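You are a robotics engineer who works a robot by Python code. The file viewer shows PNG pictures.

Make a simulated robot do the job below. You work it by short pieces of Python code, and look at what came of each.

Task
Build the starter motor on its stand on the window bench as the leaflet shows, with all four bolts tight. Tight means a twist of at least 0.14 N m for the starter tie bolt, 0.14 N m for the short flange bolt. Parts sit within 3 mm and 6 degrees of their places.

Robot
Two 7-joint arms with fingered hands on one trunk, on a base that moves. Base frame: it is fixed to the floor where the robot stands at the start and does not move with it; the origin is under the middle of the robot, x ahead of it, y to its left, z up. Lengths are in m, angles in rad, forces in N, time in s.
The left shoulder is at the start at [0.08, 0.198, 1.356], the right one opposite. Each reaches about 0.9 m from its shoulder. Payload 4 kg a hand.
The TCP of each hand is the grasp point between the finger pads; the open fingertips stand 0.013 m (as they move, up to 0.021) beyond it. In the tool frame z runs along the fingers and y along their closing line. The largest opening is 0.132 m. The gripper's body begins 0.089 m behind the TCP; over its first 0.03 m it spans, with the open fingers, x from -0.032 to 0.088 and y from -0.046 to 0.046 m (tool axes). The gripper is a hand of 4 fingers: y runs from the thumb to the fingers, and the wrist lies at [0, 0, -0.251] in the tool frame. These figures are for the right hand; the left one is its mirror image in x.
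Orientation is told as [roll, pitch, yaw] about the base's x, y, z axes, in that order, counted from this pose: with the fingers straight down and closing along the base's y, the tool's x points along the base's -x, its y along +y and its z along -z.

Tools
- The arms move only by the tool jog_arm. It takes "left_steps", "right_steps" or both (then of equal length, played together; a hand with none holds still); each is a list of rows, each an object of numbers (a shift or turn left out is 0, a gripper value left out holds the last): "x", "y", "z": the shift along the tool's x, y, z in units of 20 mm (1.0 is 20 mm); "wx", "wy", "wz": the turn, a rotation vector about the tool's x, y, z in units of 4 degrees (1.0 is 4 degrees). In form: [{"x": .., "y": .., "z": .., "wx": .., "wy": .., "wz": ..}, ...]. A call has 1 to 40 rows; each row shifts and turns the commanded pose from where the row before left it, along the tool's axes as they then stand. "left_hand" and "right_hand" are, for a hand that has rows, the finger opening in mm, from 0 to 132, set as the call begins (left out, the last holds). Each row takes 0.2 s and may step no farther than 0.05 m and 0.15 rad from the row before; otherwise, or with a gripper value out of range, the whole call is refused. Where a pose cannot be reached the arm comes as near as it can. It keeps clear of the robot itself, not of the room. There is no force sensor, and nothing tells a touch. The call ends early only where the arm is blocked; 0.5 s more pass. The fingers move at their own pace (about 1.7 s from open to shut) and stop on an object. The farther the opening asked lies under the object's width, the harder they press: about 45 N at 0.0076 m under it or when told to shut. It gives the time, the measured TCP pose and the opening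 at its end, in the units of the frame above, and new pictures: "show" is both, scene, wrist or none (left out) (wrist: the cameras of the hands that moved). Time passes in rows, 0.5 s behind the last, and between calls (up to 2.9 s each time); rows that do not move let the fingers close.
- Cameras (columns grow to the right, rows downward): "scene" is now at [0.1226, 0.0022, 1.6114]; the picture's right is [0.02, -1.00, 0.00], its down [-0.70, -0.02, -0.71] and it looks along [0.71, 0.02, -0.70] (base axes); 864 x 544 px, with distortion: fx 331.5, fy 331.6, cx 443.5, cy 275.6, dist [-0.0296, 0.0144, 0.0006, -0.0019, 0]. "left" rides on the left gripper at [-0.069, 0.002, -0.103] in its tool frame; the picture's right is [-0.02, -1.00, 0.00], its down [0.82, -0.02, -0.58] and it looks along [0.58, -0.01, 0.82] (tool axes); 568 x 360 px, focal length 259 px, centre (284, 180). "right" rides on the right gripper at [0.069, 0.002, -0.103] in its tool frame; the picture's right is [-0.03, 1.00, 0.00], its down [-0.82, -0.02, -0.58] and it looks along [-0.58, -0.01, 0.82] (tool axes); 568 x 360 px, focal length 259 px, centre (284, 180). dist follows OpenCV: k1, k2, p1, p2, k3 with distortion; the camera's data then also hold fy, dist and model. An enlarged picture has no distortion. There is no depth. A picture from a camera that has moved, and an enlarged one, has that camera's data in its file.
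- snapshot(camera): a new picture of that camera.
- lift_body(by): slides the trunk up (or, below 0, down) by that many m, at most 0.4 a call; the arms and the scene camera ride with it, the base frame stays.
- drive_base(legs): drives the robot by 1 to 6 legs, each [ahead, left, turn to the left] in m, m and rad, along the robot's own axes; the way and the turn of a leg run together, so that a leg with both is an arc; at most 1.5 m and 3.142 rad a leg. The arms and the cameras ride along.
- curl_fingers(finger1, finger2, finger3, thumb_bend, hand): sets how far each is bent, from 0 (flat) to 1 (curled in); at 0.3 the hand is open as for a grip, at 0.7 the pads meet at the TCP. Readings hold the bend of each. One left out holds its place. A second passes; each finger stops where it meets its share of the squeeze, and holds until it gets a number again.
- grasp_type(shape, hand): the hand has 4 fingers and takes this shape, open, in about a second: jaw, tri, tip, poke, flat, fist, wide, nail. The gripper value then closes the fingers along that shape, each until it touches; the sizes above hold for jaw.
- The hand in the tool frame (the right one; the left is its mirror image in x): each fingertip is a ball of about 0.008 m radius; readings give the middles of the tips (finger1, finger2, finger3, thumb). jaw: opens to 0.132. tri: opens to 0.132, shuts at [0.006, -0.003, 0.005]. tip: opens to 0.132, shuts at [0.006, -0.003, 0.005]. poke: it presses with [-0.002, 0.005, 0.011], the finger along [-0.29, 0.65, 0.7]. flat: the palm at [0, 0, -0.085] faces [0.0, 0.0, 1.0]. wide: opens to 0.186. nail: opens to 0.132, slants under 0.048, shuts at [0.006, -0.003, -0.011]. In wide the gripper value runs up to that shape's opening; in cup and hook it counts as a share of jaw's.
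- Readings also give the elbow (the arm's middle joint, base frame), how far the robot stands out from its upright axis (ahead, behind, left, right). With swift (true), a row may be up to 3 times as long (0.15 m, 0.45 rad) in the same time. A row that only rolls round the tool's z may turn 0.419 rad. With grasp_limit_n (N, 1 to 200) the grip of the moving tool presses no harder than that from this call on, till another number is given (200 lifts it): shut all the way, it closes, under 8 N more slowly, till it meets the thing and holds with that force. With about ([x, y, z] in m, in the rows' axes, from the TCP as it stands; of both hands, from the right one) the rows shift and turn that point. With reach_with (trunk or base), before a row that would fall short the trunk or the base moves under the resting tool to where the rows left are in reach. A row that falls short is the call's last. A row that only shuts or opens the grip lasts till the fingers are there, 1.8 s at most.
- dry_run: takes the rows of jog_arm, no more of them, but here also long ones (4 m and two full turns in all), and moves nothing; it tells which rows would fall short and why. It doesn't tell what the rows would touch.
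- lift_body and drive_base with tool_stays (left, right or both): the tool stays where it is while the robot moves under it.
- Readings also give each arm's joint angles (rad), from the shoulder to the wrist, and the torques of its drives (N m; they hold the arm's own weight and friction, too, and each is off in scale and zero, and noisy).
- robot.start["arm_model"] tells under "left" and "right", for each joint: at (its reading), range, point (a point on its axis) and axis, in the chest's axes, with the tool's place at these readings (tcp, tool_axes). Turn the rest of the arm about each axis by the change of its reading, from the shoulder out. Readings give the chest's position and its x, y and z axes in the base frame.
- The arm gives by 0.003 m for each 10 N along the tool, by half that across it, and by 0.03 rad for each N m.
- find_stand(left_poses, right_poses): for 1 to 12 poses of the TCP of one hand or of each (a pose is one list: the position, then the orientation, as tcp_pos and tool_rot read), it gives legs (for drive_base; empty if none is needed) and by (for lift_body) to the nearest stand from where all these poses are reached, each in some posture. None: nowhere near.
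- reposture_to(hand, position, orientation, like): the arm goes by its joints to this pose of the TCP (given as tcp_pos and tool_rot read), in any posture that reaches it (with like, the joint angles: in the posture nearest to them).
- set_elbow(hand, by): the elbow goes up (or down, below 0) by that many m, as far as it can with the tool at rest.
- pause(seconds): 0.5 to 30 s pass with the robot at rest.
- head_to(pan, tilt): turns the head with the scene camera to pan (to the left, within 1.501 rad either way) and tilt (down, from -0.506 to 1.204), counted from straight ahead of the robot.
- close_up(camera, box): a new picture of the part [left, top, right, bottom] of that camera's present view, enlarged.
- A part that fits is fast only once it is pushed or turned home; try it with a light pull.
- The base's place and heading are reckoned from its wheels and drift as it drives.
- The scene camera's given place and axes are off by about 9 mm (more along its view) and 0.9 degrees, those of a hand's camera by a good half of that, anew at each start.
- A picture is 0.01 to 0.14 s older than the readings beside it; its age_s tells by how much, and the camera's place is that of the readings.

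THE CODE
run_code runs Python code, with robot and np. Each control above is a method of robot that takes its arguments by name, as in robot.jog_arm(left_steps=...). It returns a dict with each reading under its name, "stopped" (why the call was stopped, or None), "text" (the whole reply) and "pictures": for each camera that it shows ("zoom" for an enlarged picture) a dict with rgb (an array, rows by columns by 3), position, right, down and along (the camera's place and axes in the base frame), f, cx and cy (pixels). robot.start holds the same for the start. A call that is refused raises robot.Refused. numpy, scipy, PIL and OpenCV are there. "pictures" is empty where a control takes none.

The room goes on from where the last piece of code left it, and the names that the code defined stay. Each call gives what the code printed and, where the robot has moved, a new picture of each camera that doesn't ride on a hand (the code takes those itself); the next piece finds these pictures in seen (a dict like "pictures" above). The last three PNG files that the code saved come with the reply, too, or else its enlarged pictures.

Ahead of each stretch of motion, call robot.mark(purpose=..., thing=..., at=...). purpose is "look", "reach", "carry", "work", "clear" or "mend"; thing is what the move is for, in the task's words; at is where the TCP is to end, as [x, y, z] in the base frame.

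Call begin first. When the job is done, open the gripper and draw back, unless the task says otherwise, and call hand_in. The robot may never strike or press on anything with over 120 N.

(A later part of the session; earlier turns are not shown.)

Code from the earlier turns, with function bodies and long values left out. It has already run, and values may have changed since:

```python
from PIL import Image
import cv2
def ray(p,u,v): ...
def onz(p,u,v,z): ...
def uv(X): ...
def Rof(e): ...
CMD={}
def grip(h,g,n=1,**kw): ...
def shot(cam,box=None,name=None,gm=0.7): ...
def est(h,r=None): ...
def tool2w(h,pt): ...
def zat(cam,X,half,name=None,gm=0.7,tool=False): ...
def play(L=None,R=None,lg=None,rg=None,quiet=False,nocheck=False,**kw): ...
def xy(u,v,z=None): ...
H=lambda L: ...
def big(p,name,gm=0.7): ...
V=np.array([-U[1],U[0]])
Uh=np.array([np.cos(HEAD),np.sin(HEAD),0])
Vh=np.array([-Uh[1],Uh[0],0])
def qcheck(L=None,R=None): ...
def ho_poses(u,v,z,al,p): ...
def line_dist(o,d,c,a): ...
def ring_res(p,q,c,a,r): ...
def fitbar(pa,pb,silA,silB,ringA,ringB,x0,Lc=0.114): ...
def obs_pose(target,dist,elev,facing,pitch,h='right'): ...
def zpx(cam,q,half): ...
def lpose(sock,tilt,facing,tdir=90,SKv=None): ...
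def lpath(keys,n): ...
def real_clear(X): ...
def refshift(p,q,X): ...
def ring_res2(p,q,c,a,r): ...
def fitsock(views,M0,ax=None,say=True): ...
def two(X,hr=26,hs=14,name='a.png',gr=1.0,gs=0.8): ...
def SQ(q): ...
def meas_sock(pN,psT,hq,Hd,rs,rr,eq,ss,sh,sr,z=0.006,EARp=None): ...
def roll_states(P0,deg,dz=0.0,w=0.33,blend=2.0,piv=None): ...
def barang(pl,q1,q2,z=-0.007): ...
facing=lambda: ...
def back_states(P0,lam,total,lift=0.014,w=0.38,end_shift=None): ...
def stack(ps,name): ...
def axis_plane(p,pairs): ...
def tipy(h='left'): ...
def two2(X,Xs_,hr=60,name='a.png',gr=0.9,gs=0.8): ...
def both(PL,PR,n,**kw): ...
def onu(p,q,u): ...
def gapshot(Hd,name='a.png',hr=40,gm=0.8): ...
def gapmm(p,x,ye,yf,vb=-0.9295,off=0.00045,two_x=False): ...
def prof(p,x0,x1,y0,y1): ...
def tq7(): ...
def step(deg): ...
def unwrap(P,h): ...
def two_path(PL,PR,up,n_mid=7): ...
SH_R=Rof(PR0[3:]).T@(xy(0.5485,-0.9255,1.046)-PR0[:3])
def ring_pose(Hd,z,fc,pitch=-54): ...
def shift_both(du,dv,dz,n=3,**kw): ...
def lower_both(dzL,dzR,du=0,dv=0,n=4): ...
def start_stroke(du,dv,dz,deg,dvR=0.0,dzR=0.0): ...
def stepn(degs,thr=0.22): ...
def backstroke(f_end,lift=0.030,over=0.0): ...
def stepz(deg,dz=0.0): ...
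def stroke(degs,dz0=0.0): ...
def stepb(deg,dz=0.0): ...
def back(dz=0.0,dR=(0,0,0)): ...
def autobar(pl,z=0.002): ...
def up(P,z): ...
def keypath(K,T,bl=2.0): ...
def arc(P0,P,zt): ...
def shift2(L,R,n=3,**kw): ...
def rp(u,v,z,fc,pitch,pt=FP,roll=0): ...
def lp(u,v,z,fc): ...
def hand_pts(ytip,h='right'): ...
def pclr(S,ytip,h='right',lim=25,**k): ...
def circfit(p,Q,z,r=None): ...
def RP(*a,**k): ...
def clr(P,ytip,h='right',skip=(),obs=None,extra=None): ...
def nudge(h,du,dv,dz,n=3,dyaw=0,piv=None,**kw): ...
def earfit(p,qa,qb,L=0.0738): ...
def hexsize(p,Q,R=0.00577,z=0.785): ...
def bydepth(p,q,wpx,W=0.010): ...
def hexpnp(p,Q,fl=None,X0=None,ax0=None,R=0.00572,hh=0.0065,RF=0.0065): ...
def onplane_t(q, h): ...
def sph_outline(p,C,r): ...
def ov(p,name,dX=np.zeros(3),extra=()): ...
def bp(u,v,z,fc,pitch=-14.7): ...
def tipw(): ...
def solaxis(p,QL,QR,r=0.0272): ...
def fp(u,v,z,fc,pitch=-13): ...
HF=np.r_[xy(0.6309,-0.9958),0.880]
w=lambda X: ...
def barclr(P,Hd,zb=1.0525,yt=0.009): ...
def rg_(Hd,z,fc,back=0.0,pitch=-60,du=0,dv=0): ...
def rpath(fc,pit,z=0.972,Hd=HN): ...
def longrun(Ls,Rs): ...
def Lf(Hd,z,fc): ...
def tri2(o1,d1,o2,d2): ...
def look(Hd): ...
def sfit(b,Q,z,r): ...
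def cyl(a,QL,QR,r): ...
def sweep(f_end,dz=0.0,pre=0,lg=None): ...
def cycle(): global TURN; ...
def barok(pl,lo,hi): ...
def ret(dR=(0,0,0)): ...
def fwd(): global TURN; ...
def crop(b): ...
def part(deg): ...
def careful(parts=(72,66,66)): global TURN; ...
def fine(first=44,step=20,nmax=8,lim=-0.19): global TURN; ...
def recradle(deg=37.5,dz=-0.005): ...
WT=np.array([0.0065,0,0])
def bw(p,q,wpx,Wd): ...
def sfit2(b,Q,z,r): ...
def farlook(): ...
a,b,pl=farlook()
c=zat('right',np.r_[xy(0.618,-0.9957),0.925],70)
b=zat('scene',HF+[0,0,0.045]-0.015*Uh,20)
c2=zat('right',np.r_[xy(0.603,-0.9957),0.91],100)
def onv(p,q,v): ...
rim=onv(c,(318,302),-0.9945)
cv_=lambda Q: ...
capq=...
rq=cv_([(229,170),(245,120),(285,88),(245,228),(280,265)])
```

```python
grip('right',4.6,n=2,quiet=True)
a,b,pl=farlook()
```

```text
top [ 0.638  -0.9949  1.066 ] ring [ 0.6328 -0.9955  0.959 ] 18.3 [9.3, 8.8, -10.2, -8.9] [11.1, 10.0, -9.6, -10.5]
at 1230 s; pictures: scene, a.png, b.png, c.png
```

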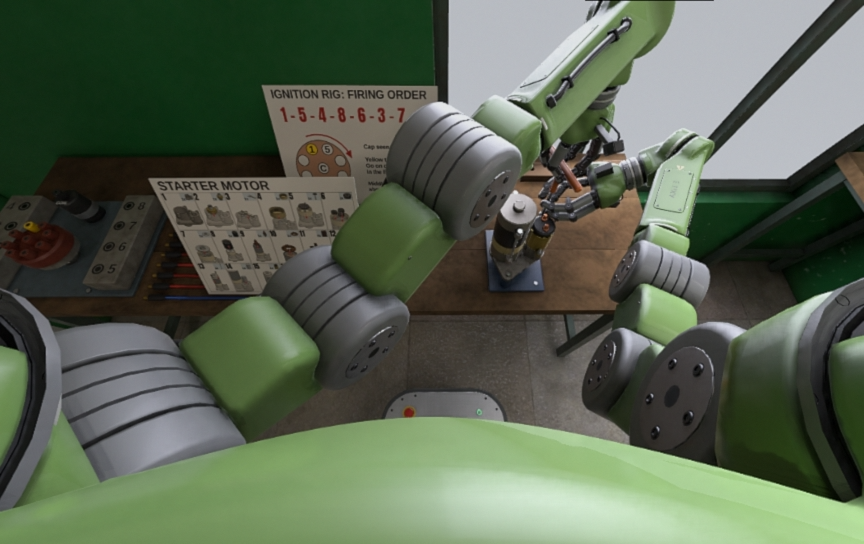

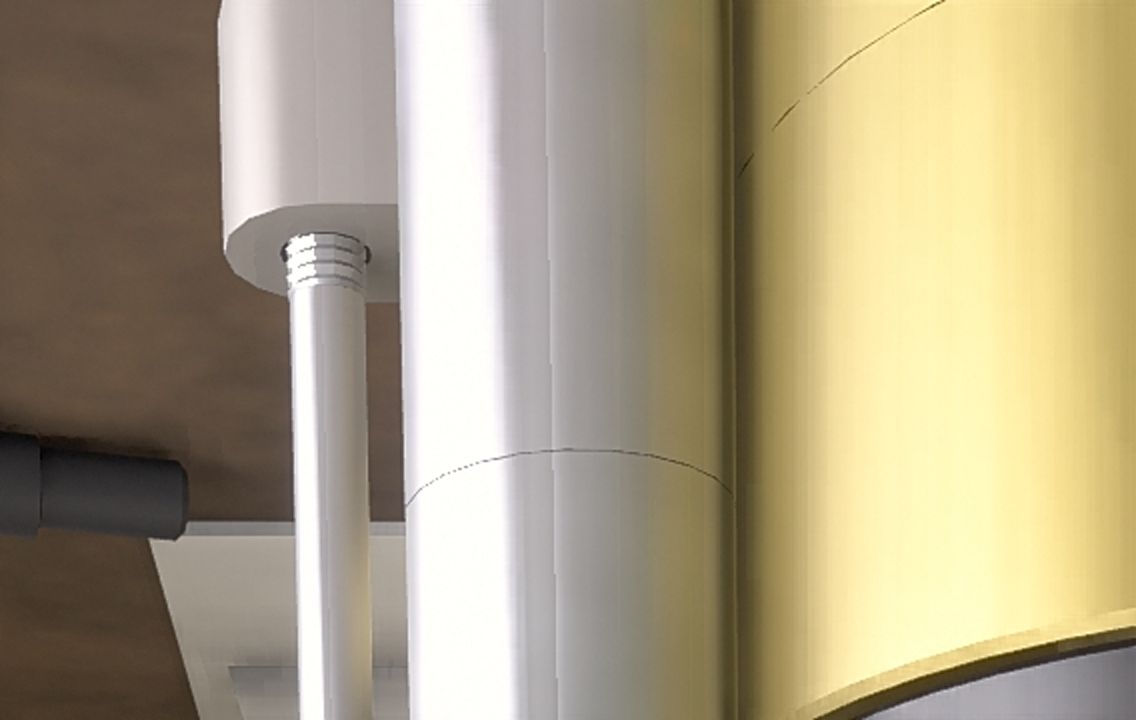

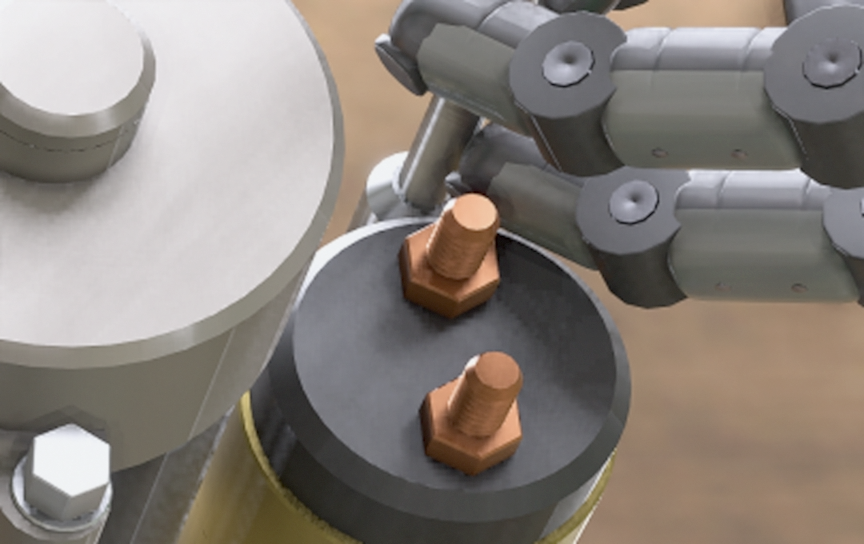

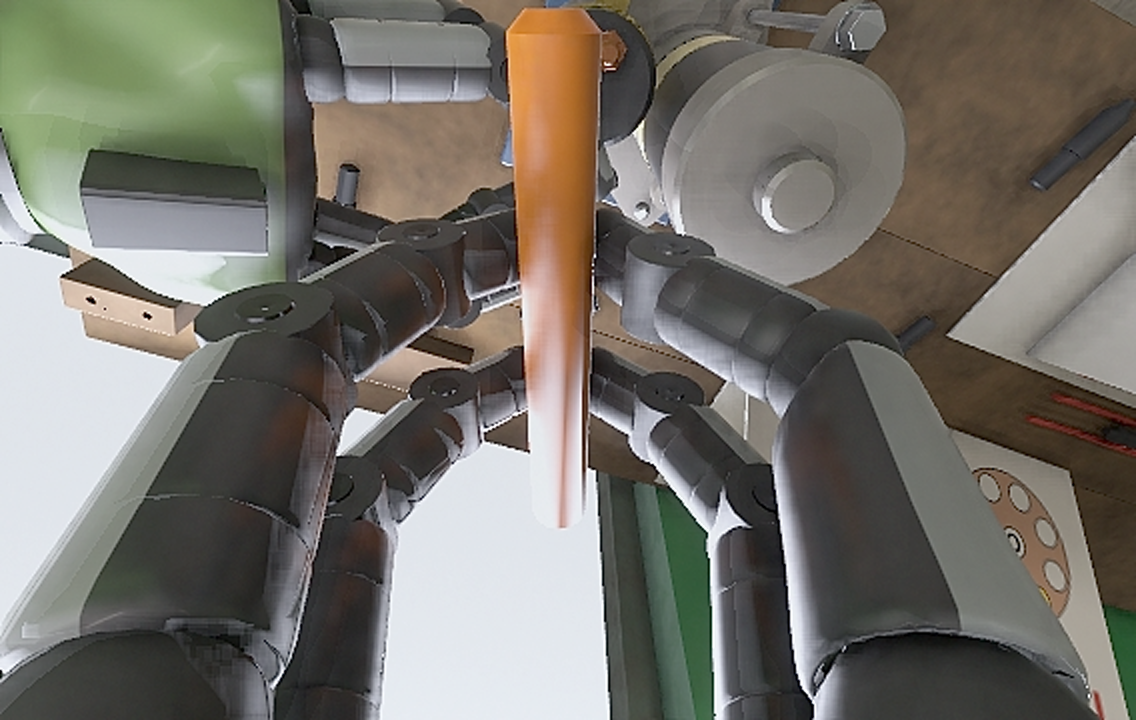

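```python
print('seam',bw(a,(569,502),327,0.0156),cyl(a,[(396,40),(403,400)],[(727,40),(731,400)],0.0078))
nudge('left',2.8,1.8,1.8,n=3)
a,b,pl=farlook()
```

```text
seam [ 0.6311 -0.9972  0.9052] [ 631.1 -996.6]
moved [3.4 1.4 2.4] off [ 0.7 -3.2 -0.9 -0.3  4.1 -2.9] [10.4, 9.8, -9.5, -9.8]
top [ 0.6414 -0.9935  1.0684] ring [ 0.6327 -0.9955  0.959 ] 18.2 [10.4, 9.8, -9.5, -9.8] [9.8, 10.0, -9.6, -10.5]
at 1231 s; pictures: scene, a.png, b.png, c.png
```

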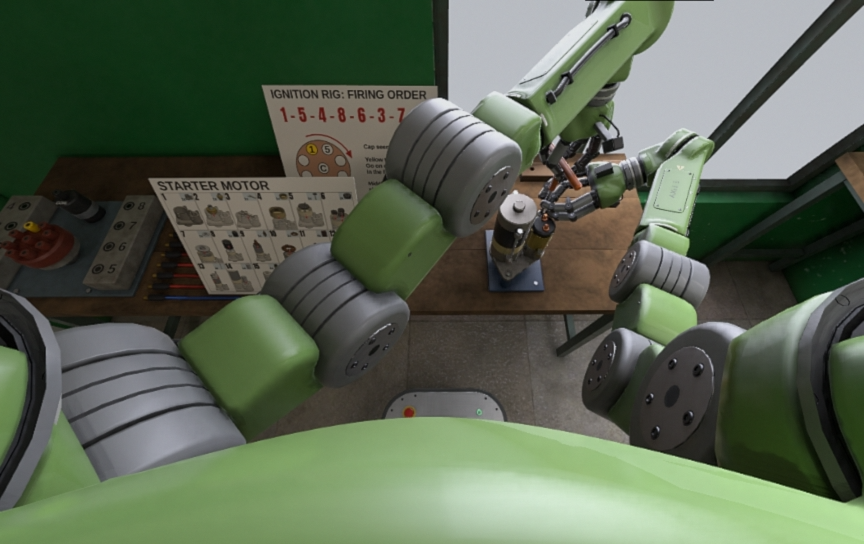

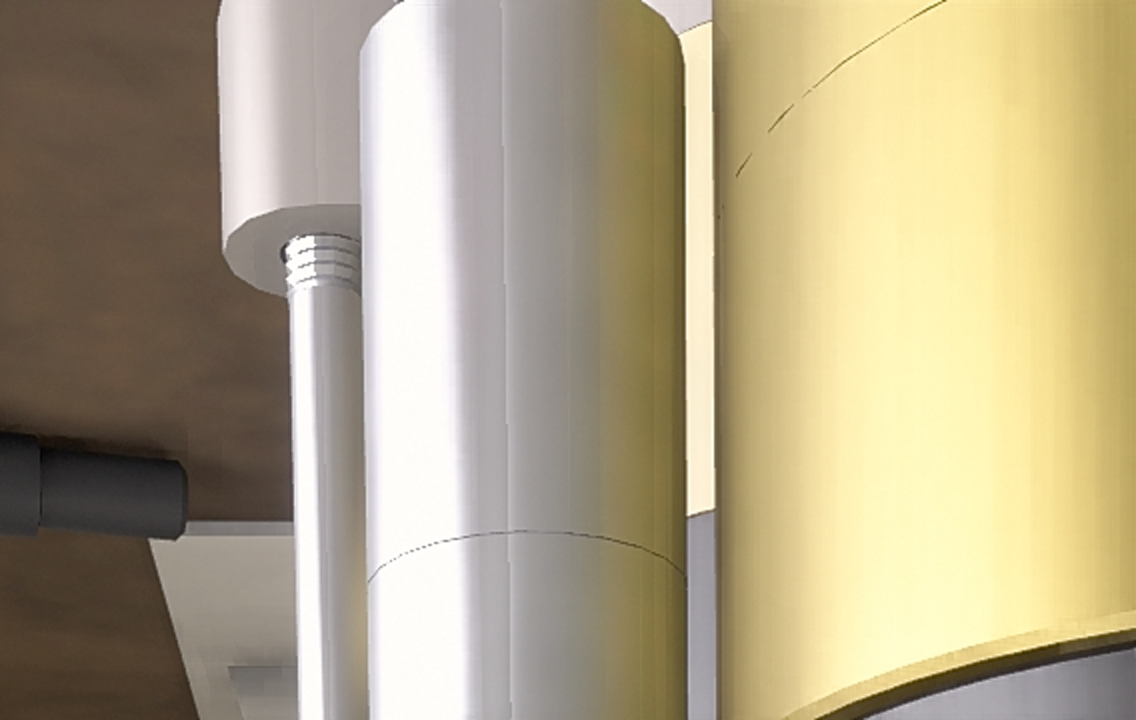

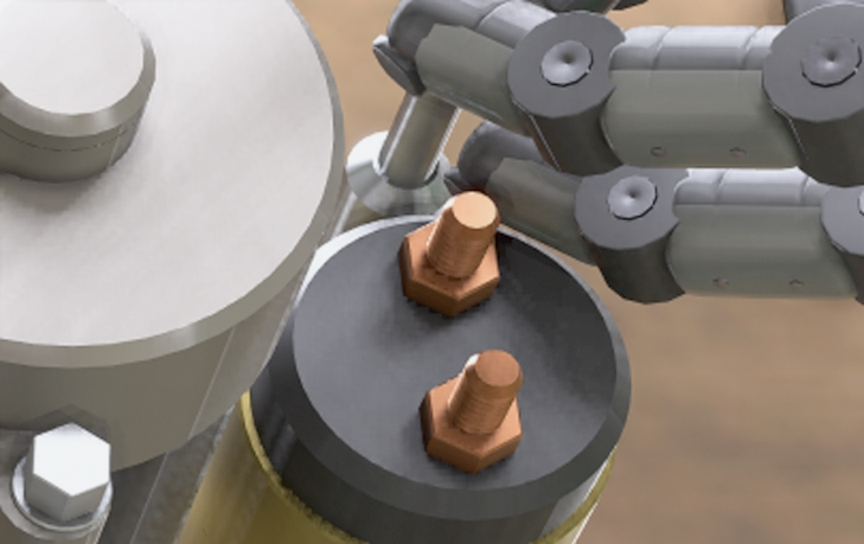

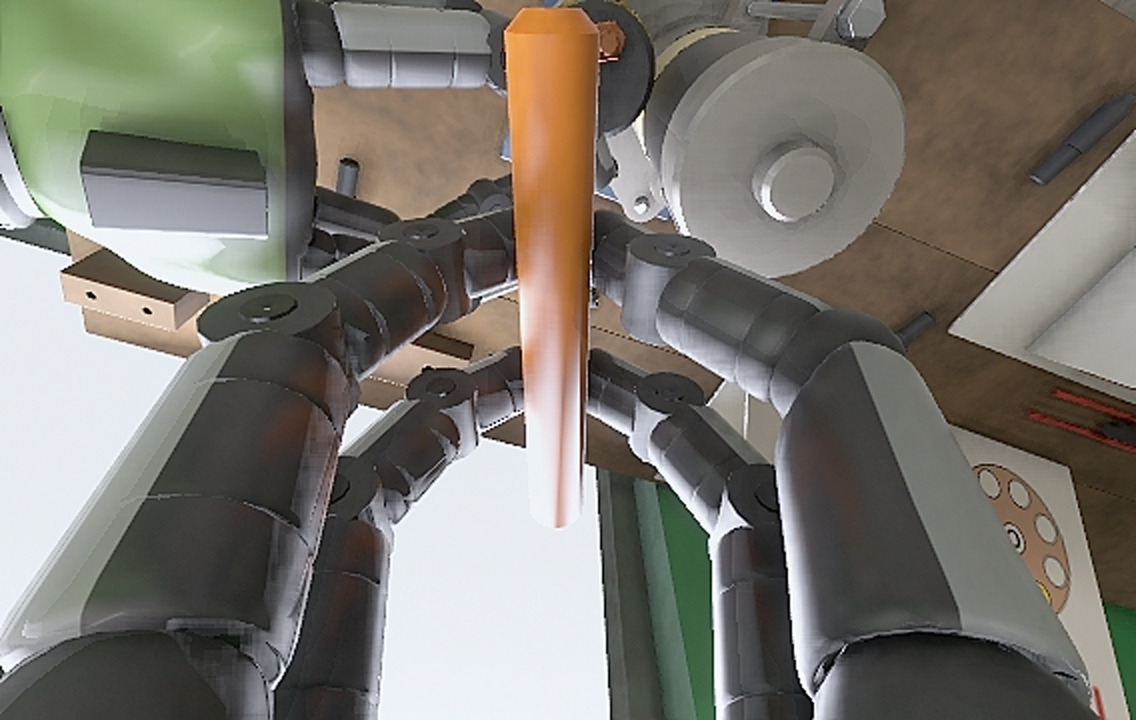

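```python
print('seam',bw(a,(527,583),319,0.0156),cyl(a,[(360,80),(365,400)],[(685,80),(686,400)],0.0078))
P0=CMD['left'].copy(); d=np.r_[(0.5*Uh-0.3*Vh)*1e-3,0,0,np.radians(-2)]
S=np.array([P0+d*g+[0,0,-0.0055*f,0,0,0] for f,g in ((0.05,0.7),(0.3,1),(0.7,1),(1,1))])
play(L=S,quiet=True)
a,b,pl=farlook()
```

```text
seam [ 0.6329 -0.9945  0.9079] [ 632.8 -994.2]
top [ 0.6421 -0.9931  1.0631] ring [ 0.6332 -0.9955  0.96  ] 16.2 [9.5, 9.0, -9.5, -9.7] [9.8, 10.0, -9.6, -10.5]
at 1233 s; pictures: scene, a.png, b.png, c.png
```

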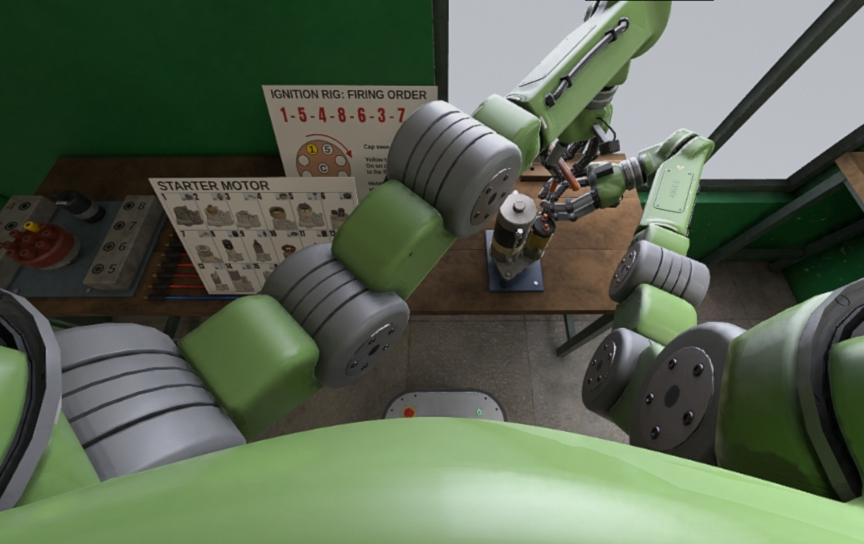

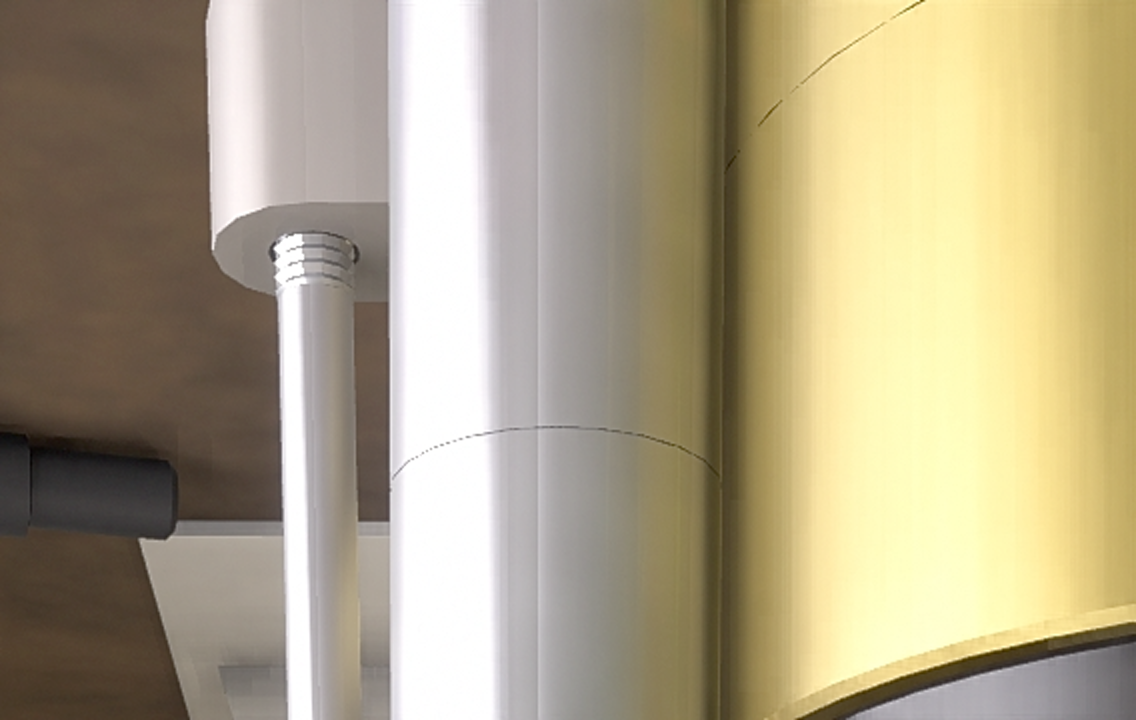

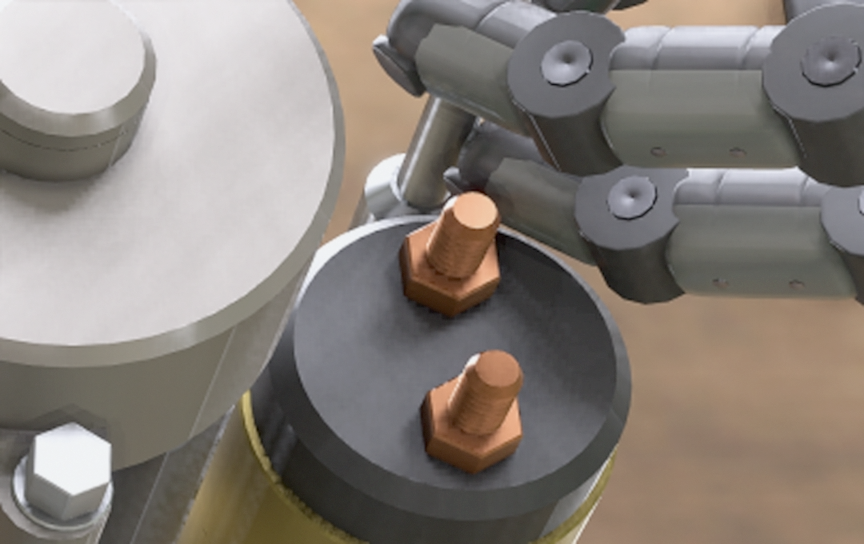

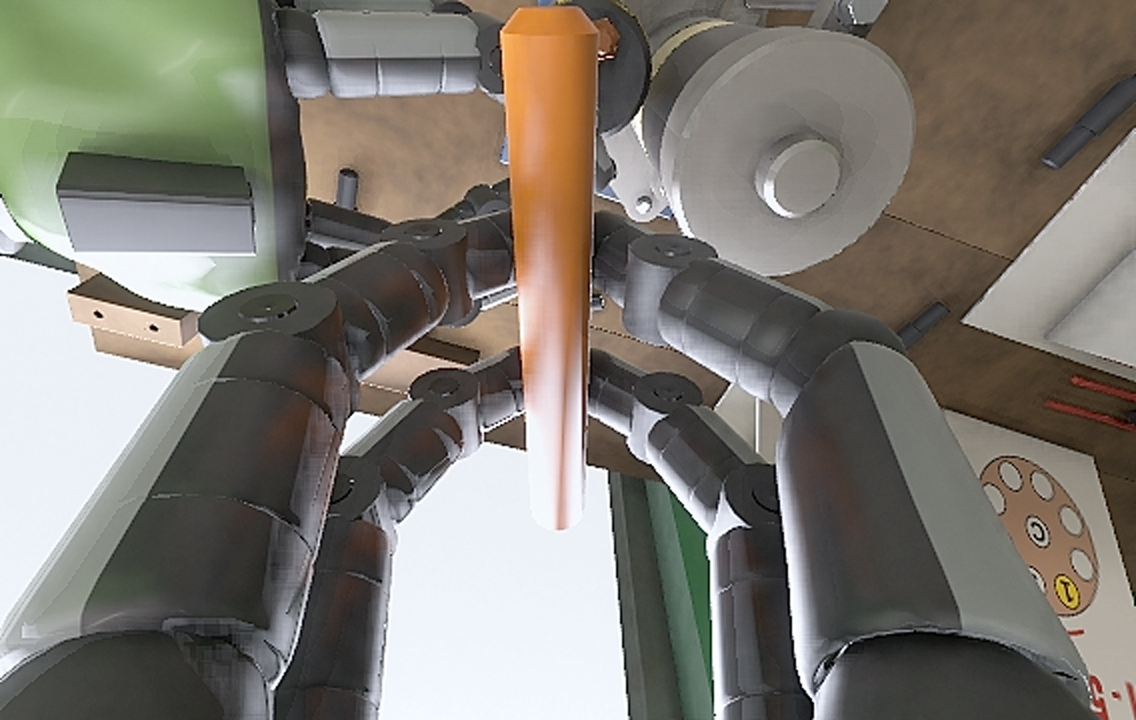

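```python
print('seam',bw(a,(556,480),329,0.0156),cyl(a,[(389,40),(391,400)],[(722,40),(721,400)],0.0078))
PR=CMD['right'].copy(); C=PR[:3]+Rof(PR[3:])@SH_R; PR[4]=np.radians(-55); PR[:3]=C-Rof(PR[3:])@SH_R+[0,0,0.001]
PL=CMD['left'].copy(); PL[:3]+=-0.001*Uh-0.0005*Vh+[0,0,0.0125]
print(pclr([PR],0.010))
robot.mark(purpose='mend',thing='socket wrench onto the short flange bolt',at=[float(x) for x in PL[:3]])
both(PL,PR,4,quiet=True)
a,b,pl=farlook(); z2=zat('right',HF+[0,0,0.004],28); big(z2,'c.png')
```

```text
seam [ 0.6317 -0.9979  0.9054] [ 631.5 -997.4]
{'tower': (18.7, 0), 'sol': (15.5, 0), 'solcap': (3.5, 0), 't1': (20.8, 0), 't2': (6.2, 0), 'n1': (21.0, 0), 'n2': (5.0, 0)}
top [ 0.6398 -0.994   1.0727] ring [ 0.6324 -0.9959  0.9606] 16.1 [10.3, 10.0, -9.5, -9.9] [9.8, 10.0, -9.6, -10.5]
at 1234 s; pictures: scene, a.png, b.png, c.png
```

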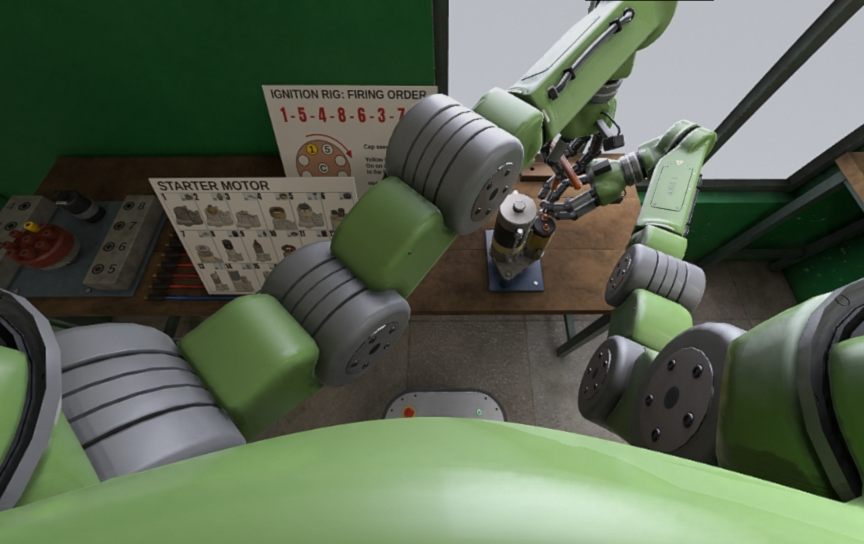

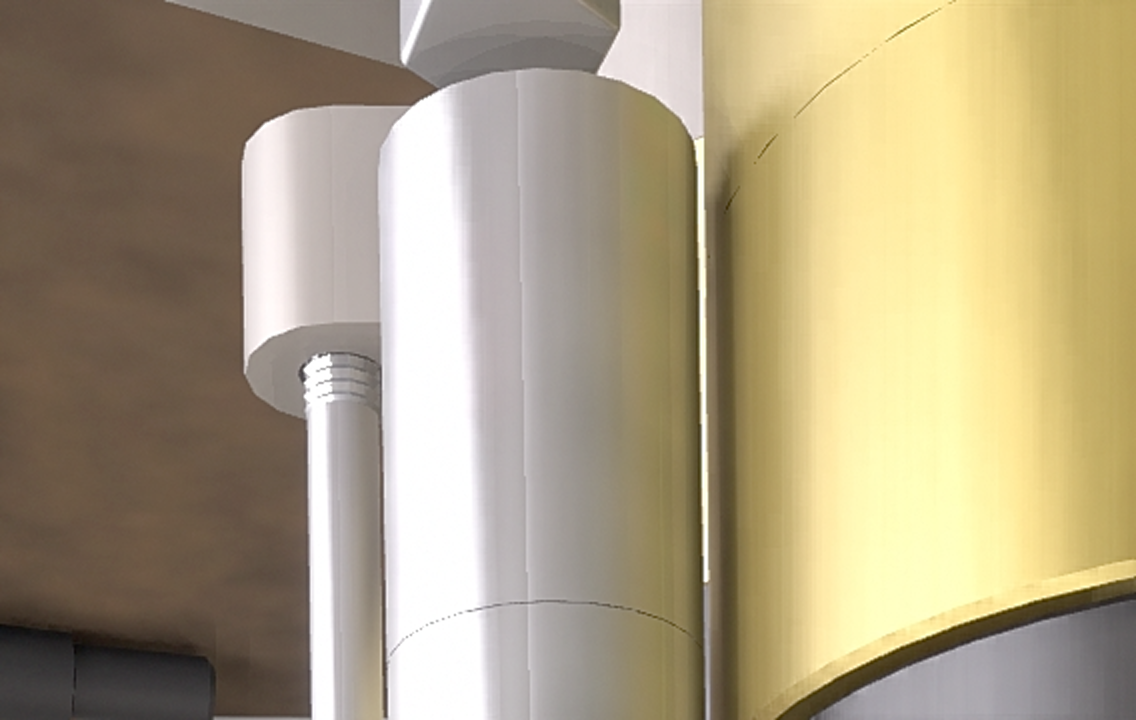

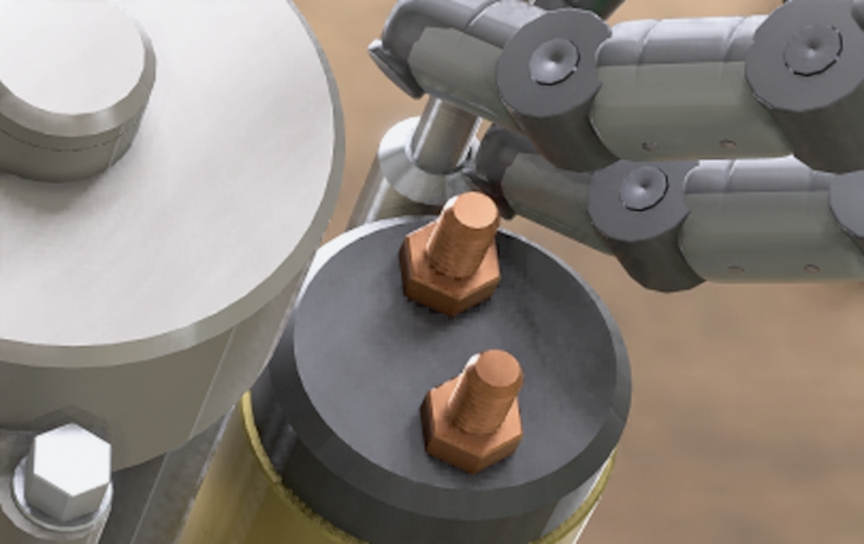

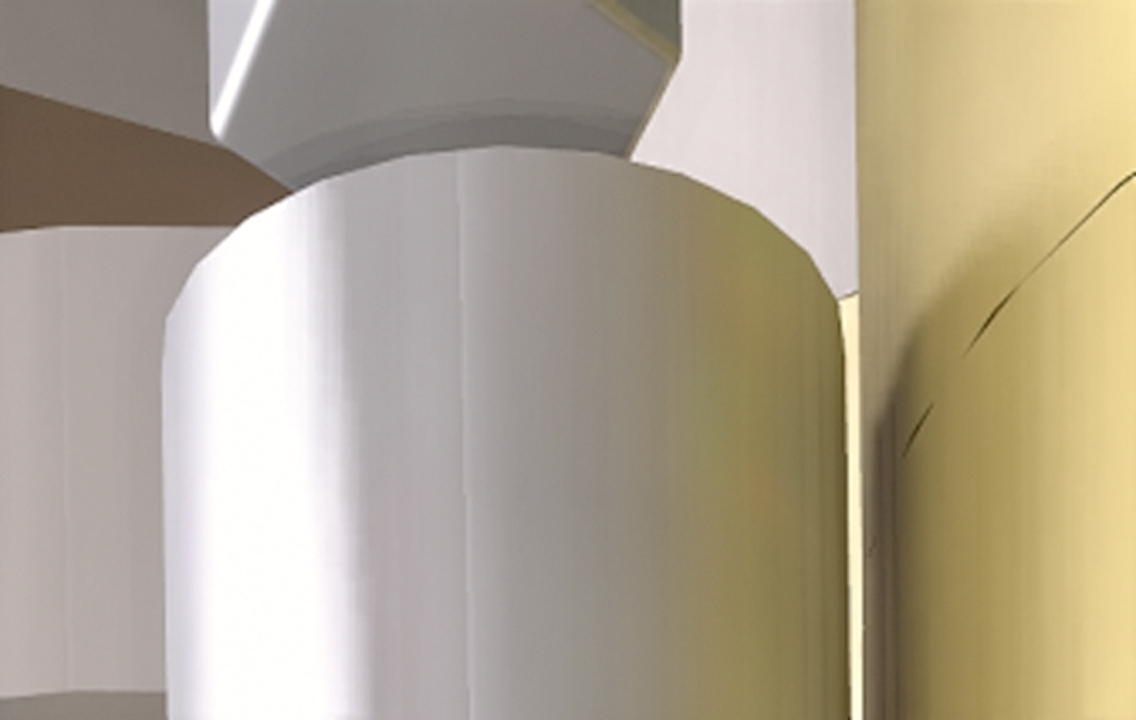

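```python
for z in (0.878,0.880,0.8815):
    A_=uv(onz(z2,*H([(212,136)])[0],z)); B_=uv(onz(z2,*H([(681,58)])[0],z)); d=A_-B_
    C_=uv(onz(z2,*H([(272,0)])[0],z)); D_=uv(onz(z2,*H([(590,0)])[0],z))
    print(z,(A_+B_)/2,np.linalg.norm(d)*1000,np.degrees(np.arctan2(d[1],d[0])),np.degrees(np.arctan2(*(A_-C_)[1::-1]))%60,np.degrees(np.arctan2(*(B_-D_)[1::-1]))%60)
print('socket',cyl(z2,[(162,390),(166,700)],[(846,390),(850,700)],0.0078),bw(a,(543,672),315,0.0156),bw(a,(538,170),317,0.0156))
c2=zat('right',np.r_[xy(0.603,-0.9957),0.90],100); big(c2,'a.png'); pl=shot('left'); big(pl,'c.png')
```

```text
0.878 [ 0.6334 -0.991   0.878 ] 11.73701153132606 14.506207179700754 12.54739797614532 18.731567234343913
0.88 [ 0.6335 -0.994   0.88  ] 11.462625595842775 14.506207179700874 12.547397976143444 18.73156723434502
0.8815 [ 0.6336 -0.9962  0.8815] 11.256836144230007 14.506207179700642 12.547397976144467 18.731567234343714
socket [ 632.4 -999. ] [ 0.6325 -0.9978  0.9134] [ 0.6324 -0.9984  0.889 ]
at 1234 s; pictures: a.png, c.png
```

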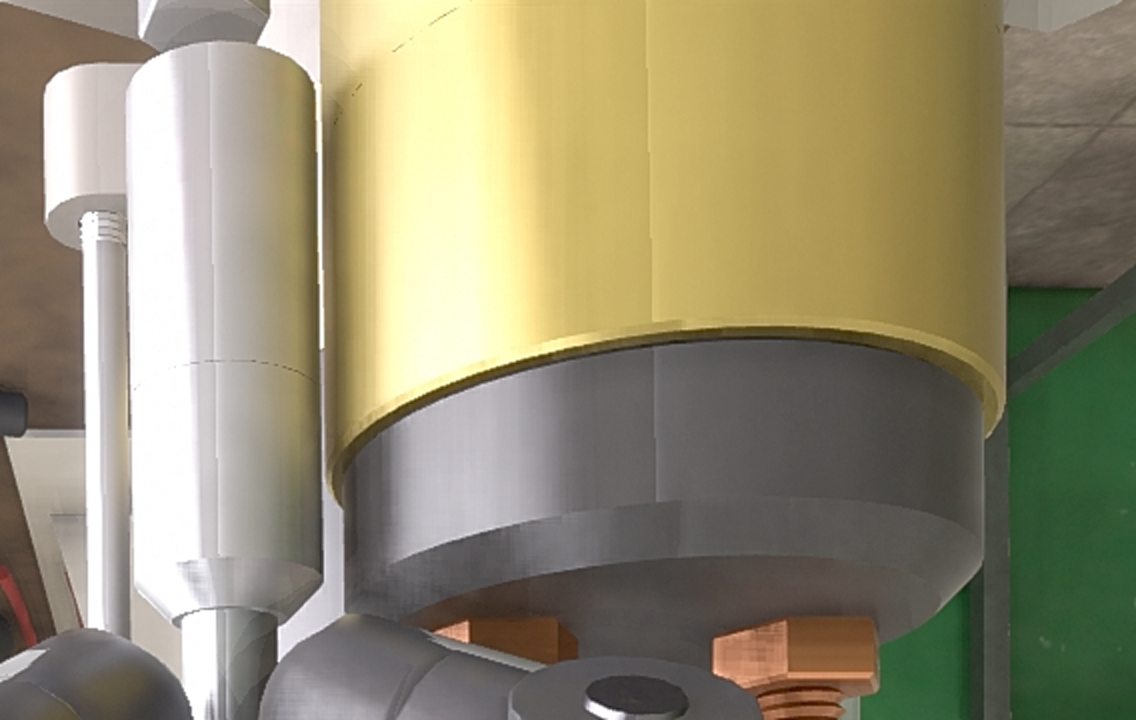

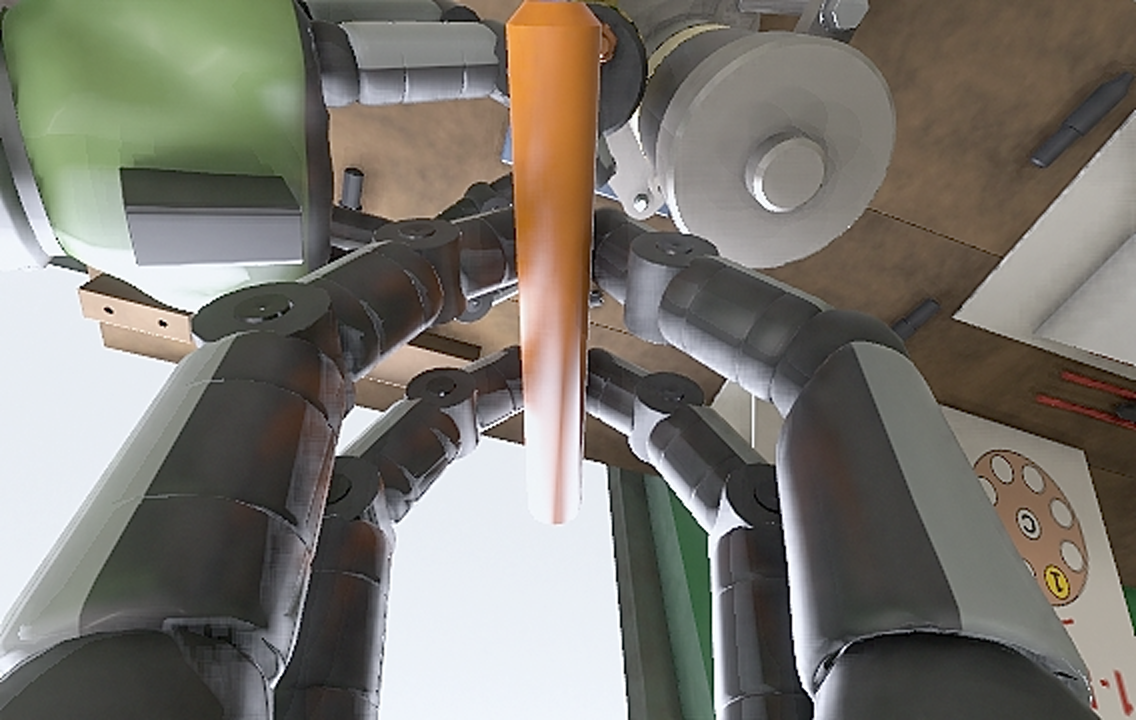

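```python
def hh(PL,PR,yl=0.010,yr=0.006):
    a_,ra=hand_pts(yl,'left'); b_,rb=hand_pts(yr,'right')
    A_=PL[:3]+a_@Rof(PL[3:]).T; B_=PR[:3]+b_@Rof(PR[3:]).T
    return round((np.linalg.norm(A_[:,None]-B_[None],axis=2)-ra[:,None]-rb[None]).min()*1000,1)
PL=CMD['left'].copy(); PL[:3]+=0.0025*Uh+0.0022*Vh+[0,0,-0.002]; PL[5]-=np.radians(1.5)
PR=CMD['right'].copy(); PR[:3]+=0.0016*Uh+0.0012*Vh+[0,0,0.002]
print(hh(PL,PR),hh(PL-[0,0,0.012,0,0,0],PR-[0,0,0.003,0,0,0]))
both(PL,PR,4,quiet=True,rg=1.5)
def farlook2():
    eL=est('left'); print('top',uv(eL[:3]+Rof(eL[3:])@WT),'ring',uv(tool2w('right',SH_R)),round(facing(),1),tipy(),tipy('right'))
    a=zat('right',HF+[0,0,0.012],60); big(a,'a.png'); z2=zat('right',HF+[0,0,0.004],28); big(z2,'b.png'); pl=shot('left'); big(pl,'c.png'); return a,z2,pl
a,z2,pl=farlook2()
```

```text
27.0 22.5
top [ 0.6433 -0.9924  1.0714] ring [ 0.6338 -0.9934  0.9618] 15.0 [10.6, 10.4, -10.4, -10.1] [4.1, 0.8, -2.4, -5.8]
at 1235 s; pictures: scene, a.png, b.png, c.png
```

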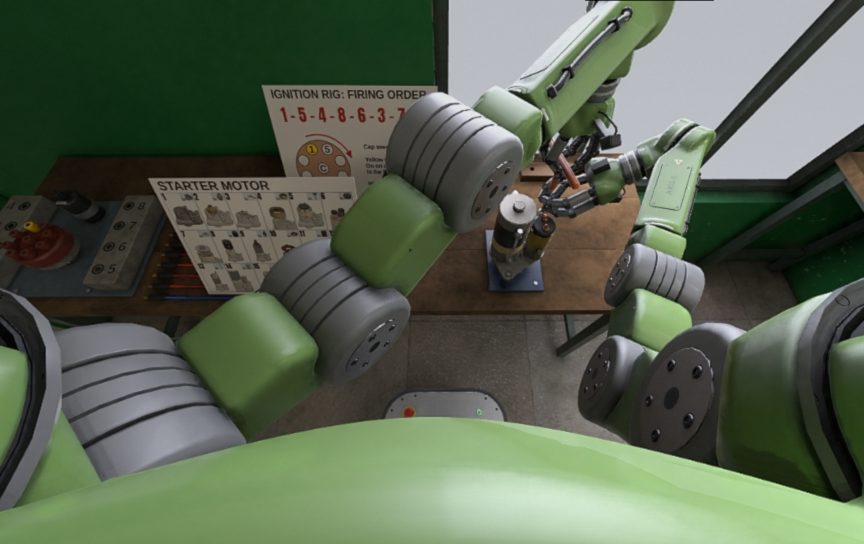

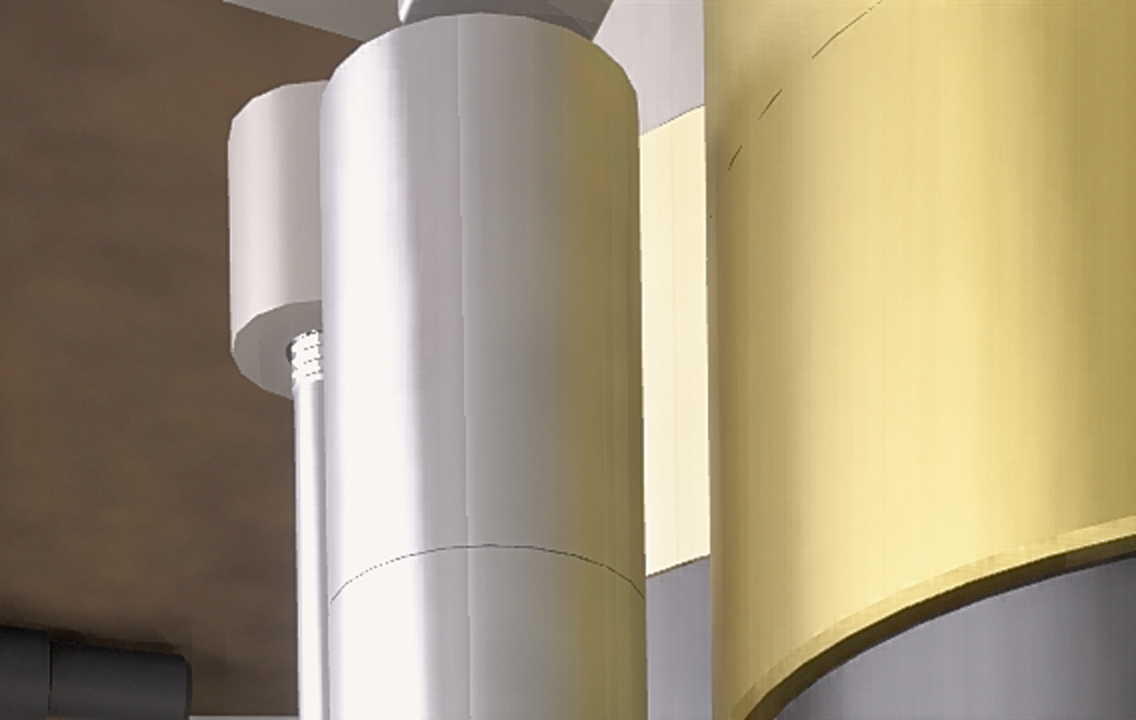

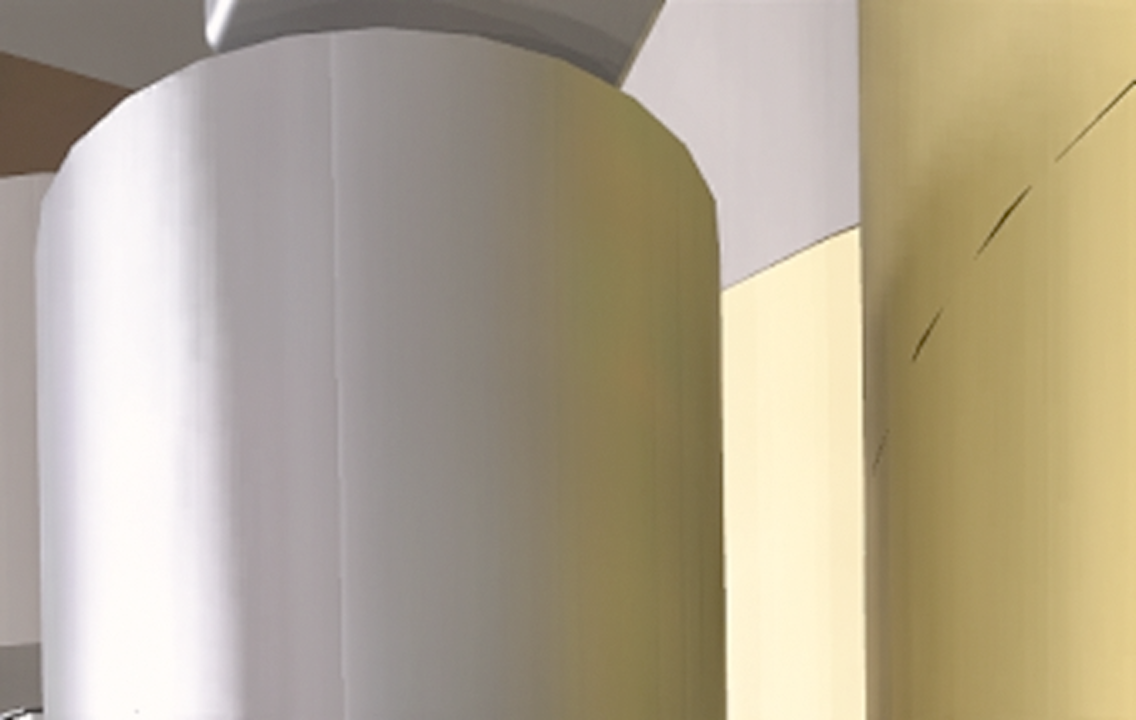

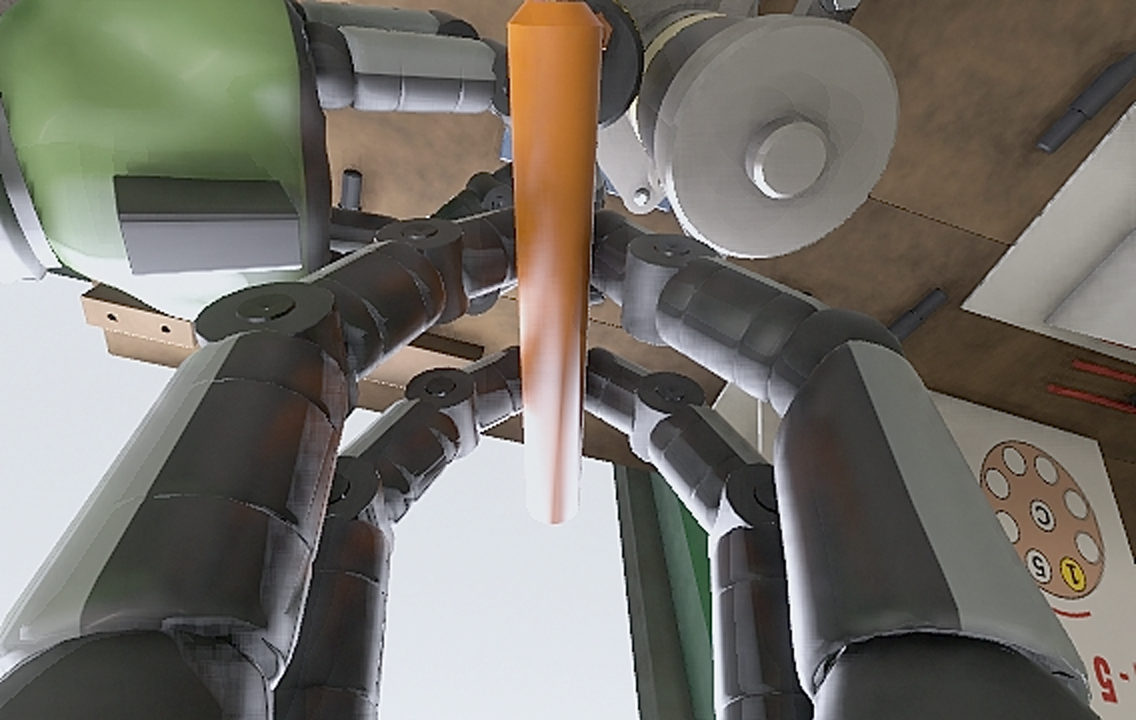

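```python
print('socket',cyl(z2,[(36,270),(42,700)],[(720,270),(727,700)],0.0078),bw(a,(487,615),317,0.0156))
print('head corner',[uv(onz(z2,*H([(208,48)])[0],z)) for z in (0.880,0.881)])
c=zat('right',np.r_[xy(0.618,-0.9957),0.925],70); big(c,'a.png')
def scrop():
    b=zat('scene',HF+[0,0,0.045]-0.015*Uh,20)
    Image.fromarray(cv2.resize((255*(b['rgb']/255.)**0.8).astype(np.uint8)[60:500,260:660],None,fx=2.5,fy=2.5,interpolation=cv2.INTER_CUBIC)).save('b.png'); return b
b=scrop(); cv_=lambda Q:[((x+0.5)/2.5-0.5+260,(y+0.5)/2.5-0.5+60) for x,y in Q]
```

```text
socket [ 635.3 -996.7] [ 0.6353 -0.9961  0.912 ]
head corner [array([ 0.6391, -0.9917,  0.88  ]), array([ 0.6391, -0.9932,  0.881 ])]
at 1235 s; pictures: a.png, b.png
```

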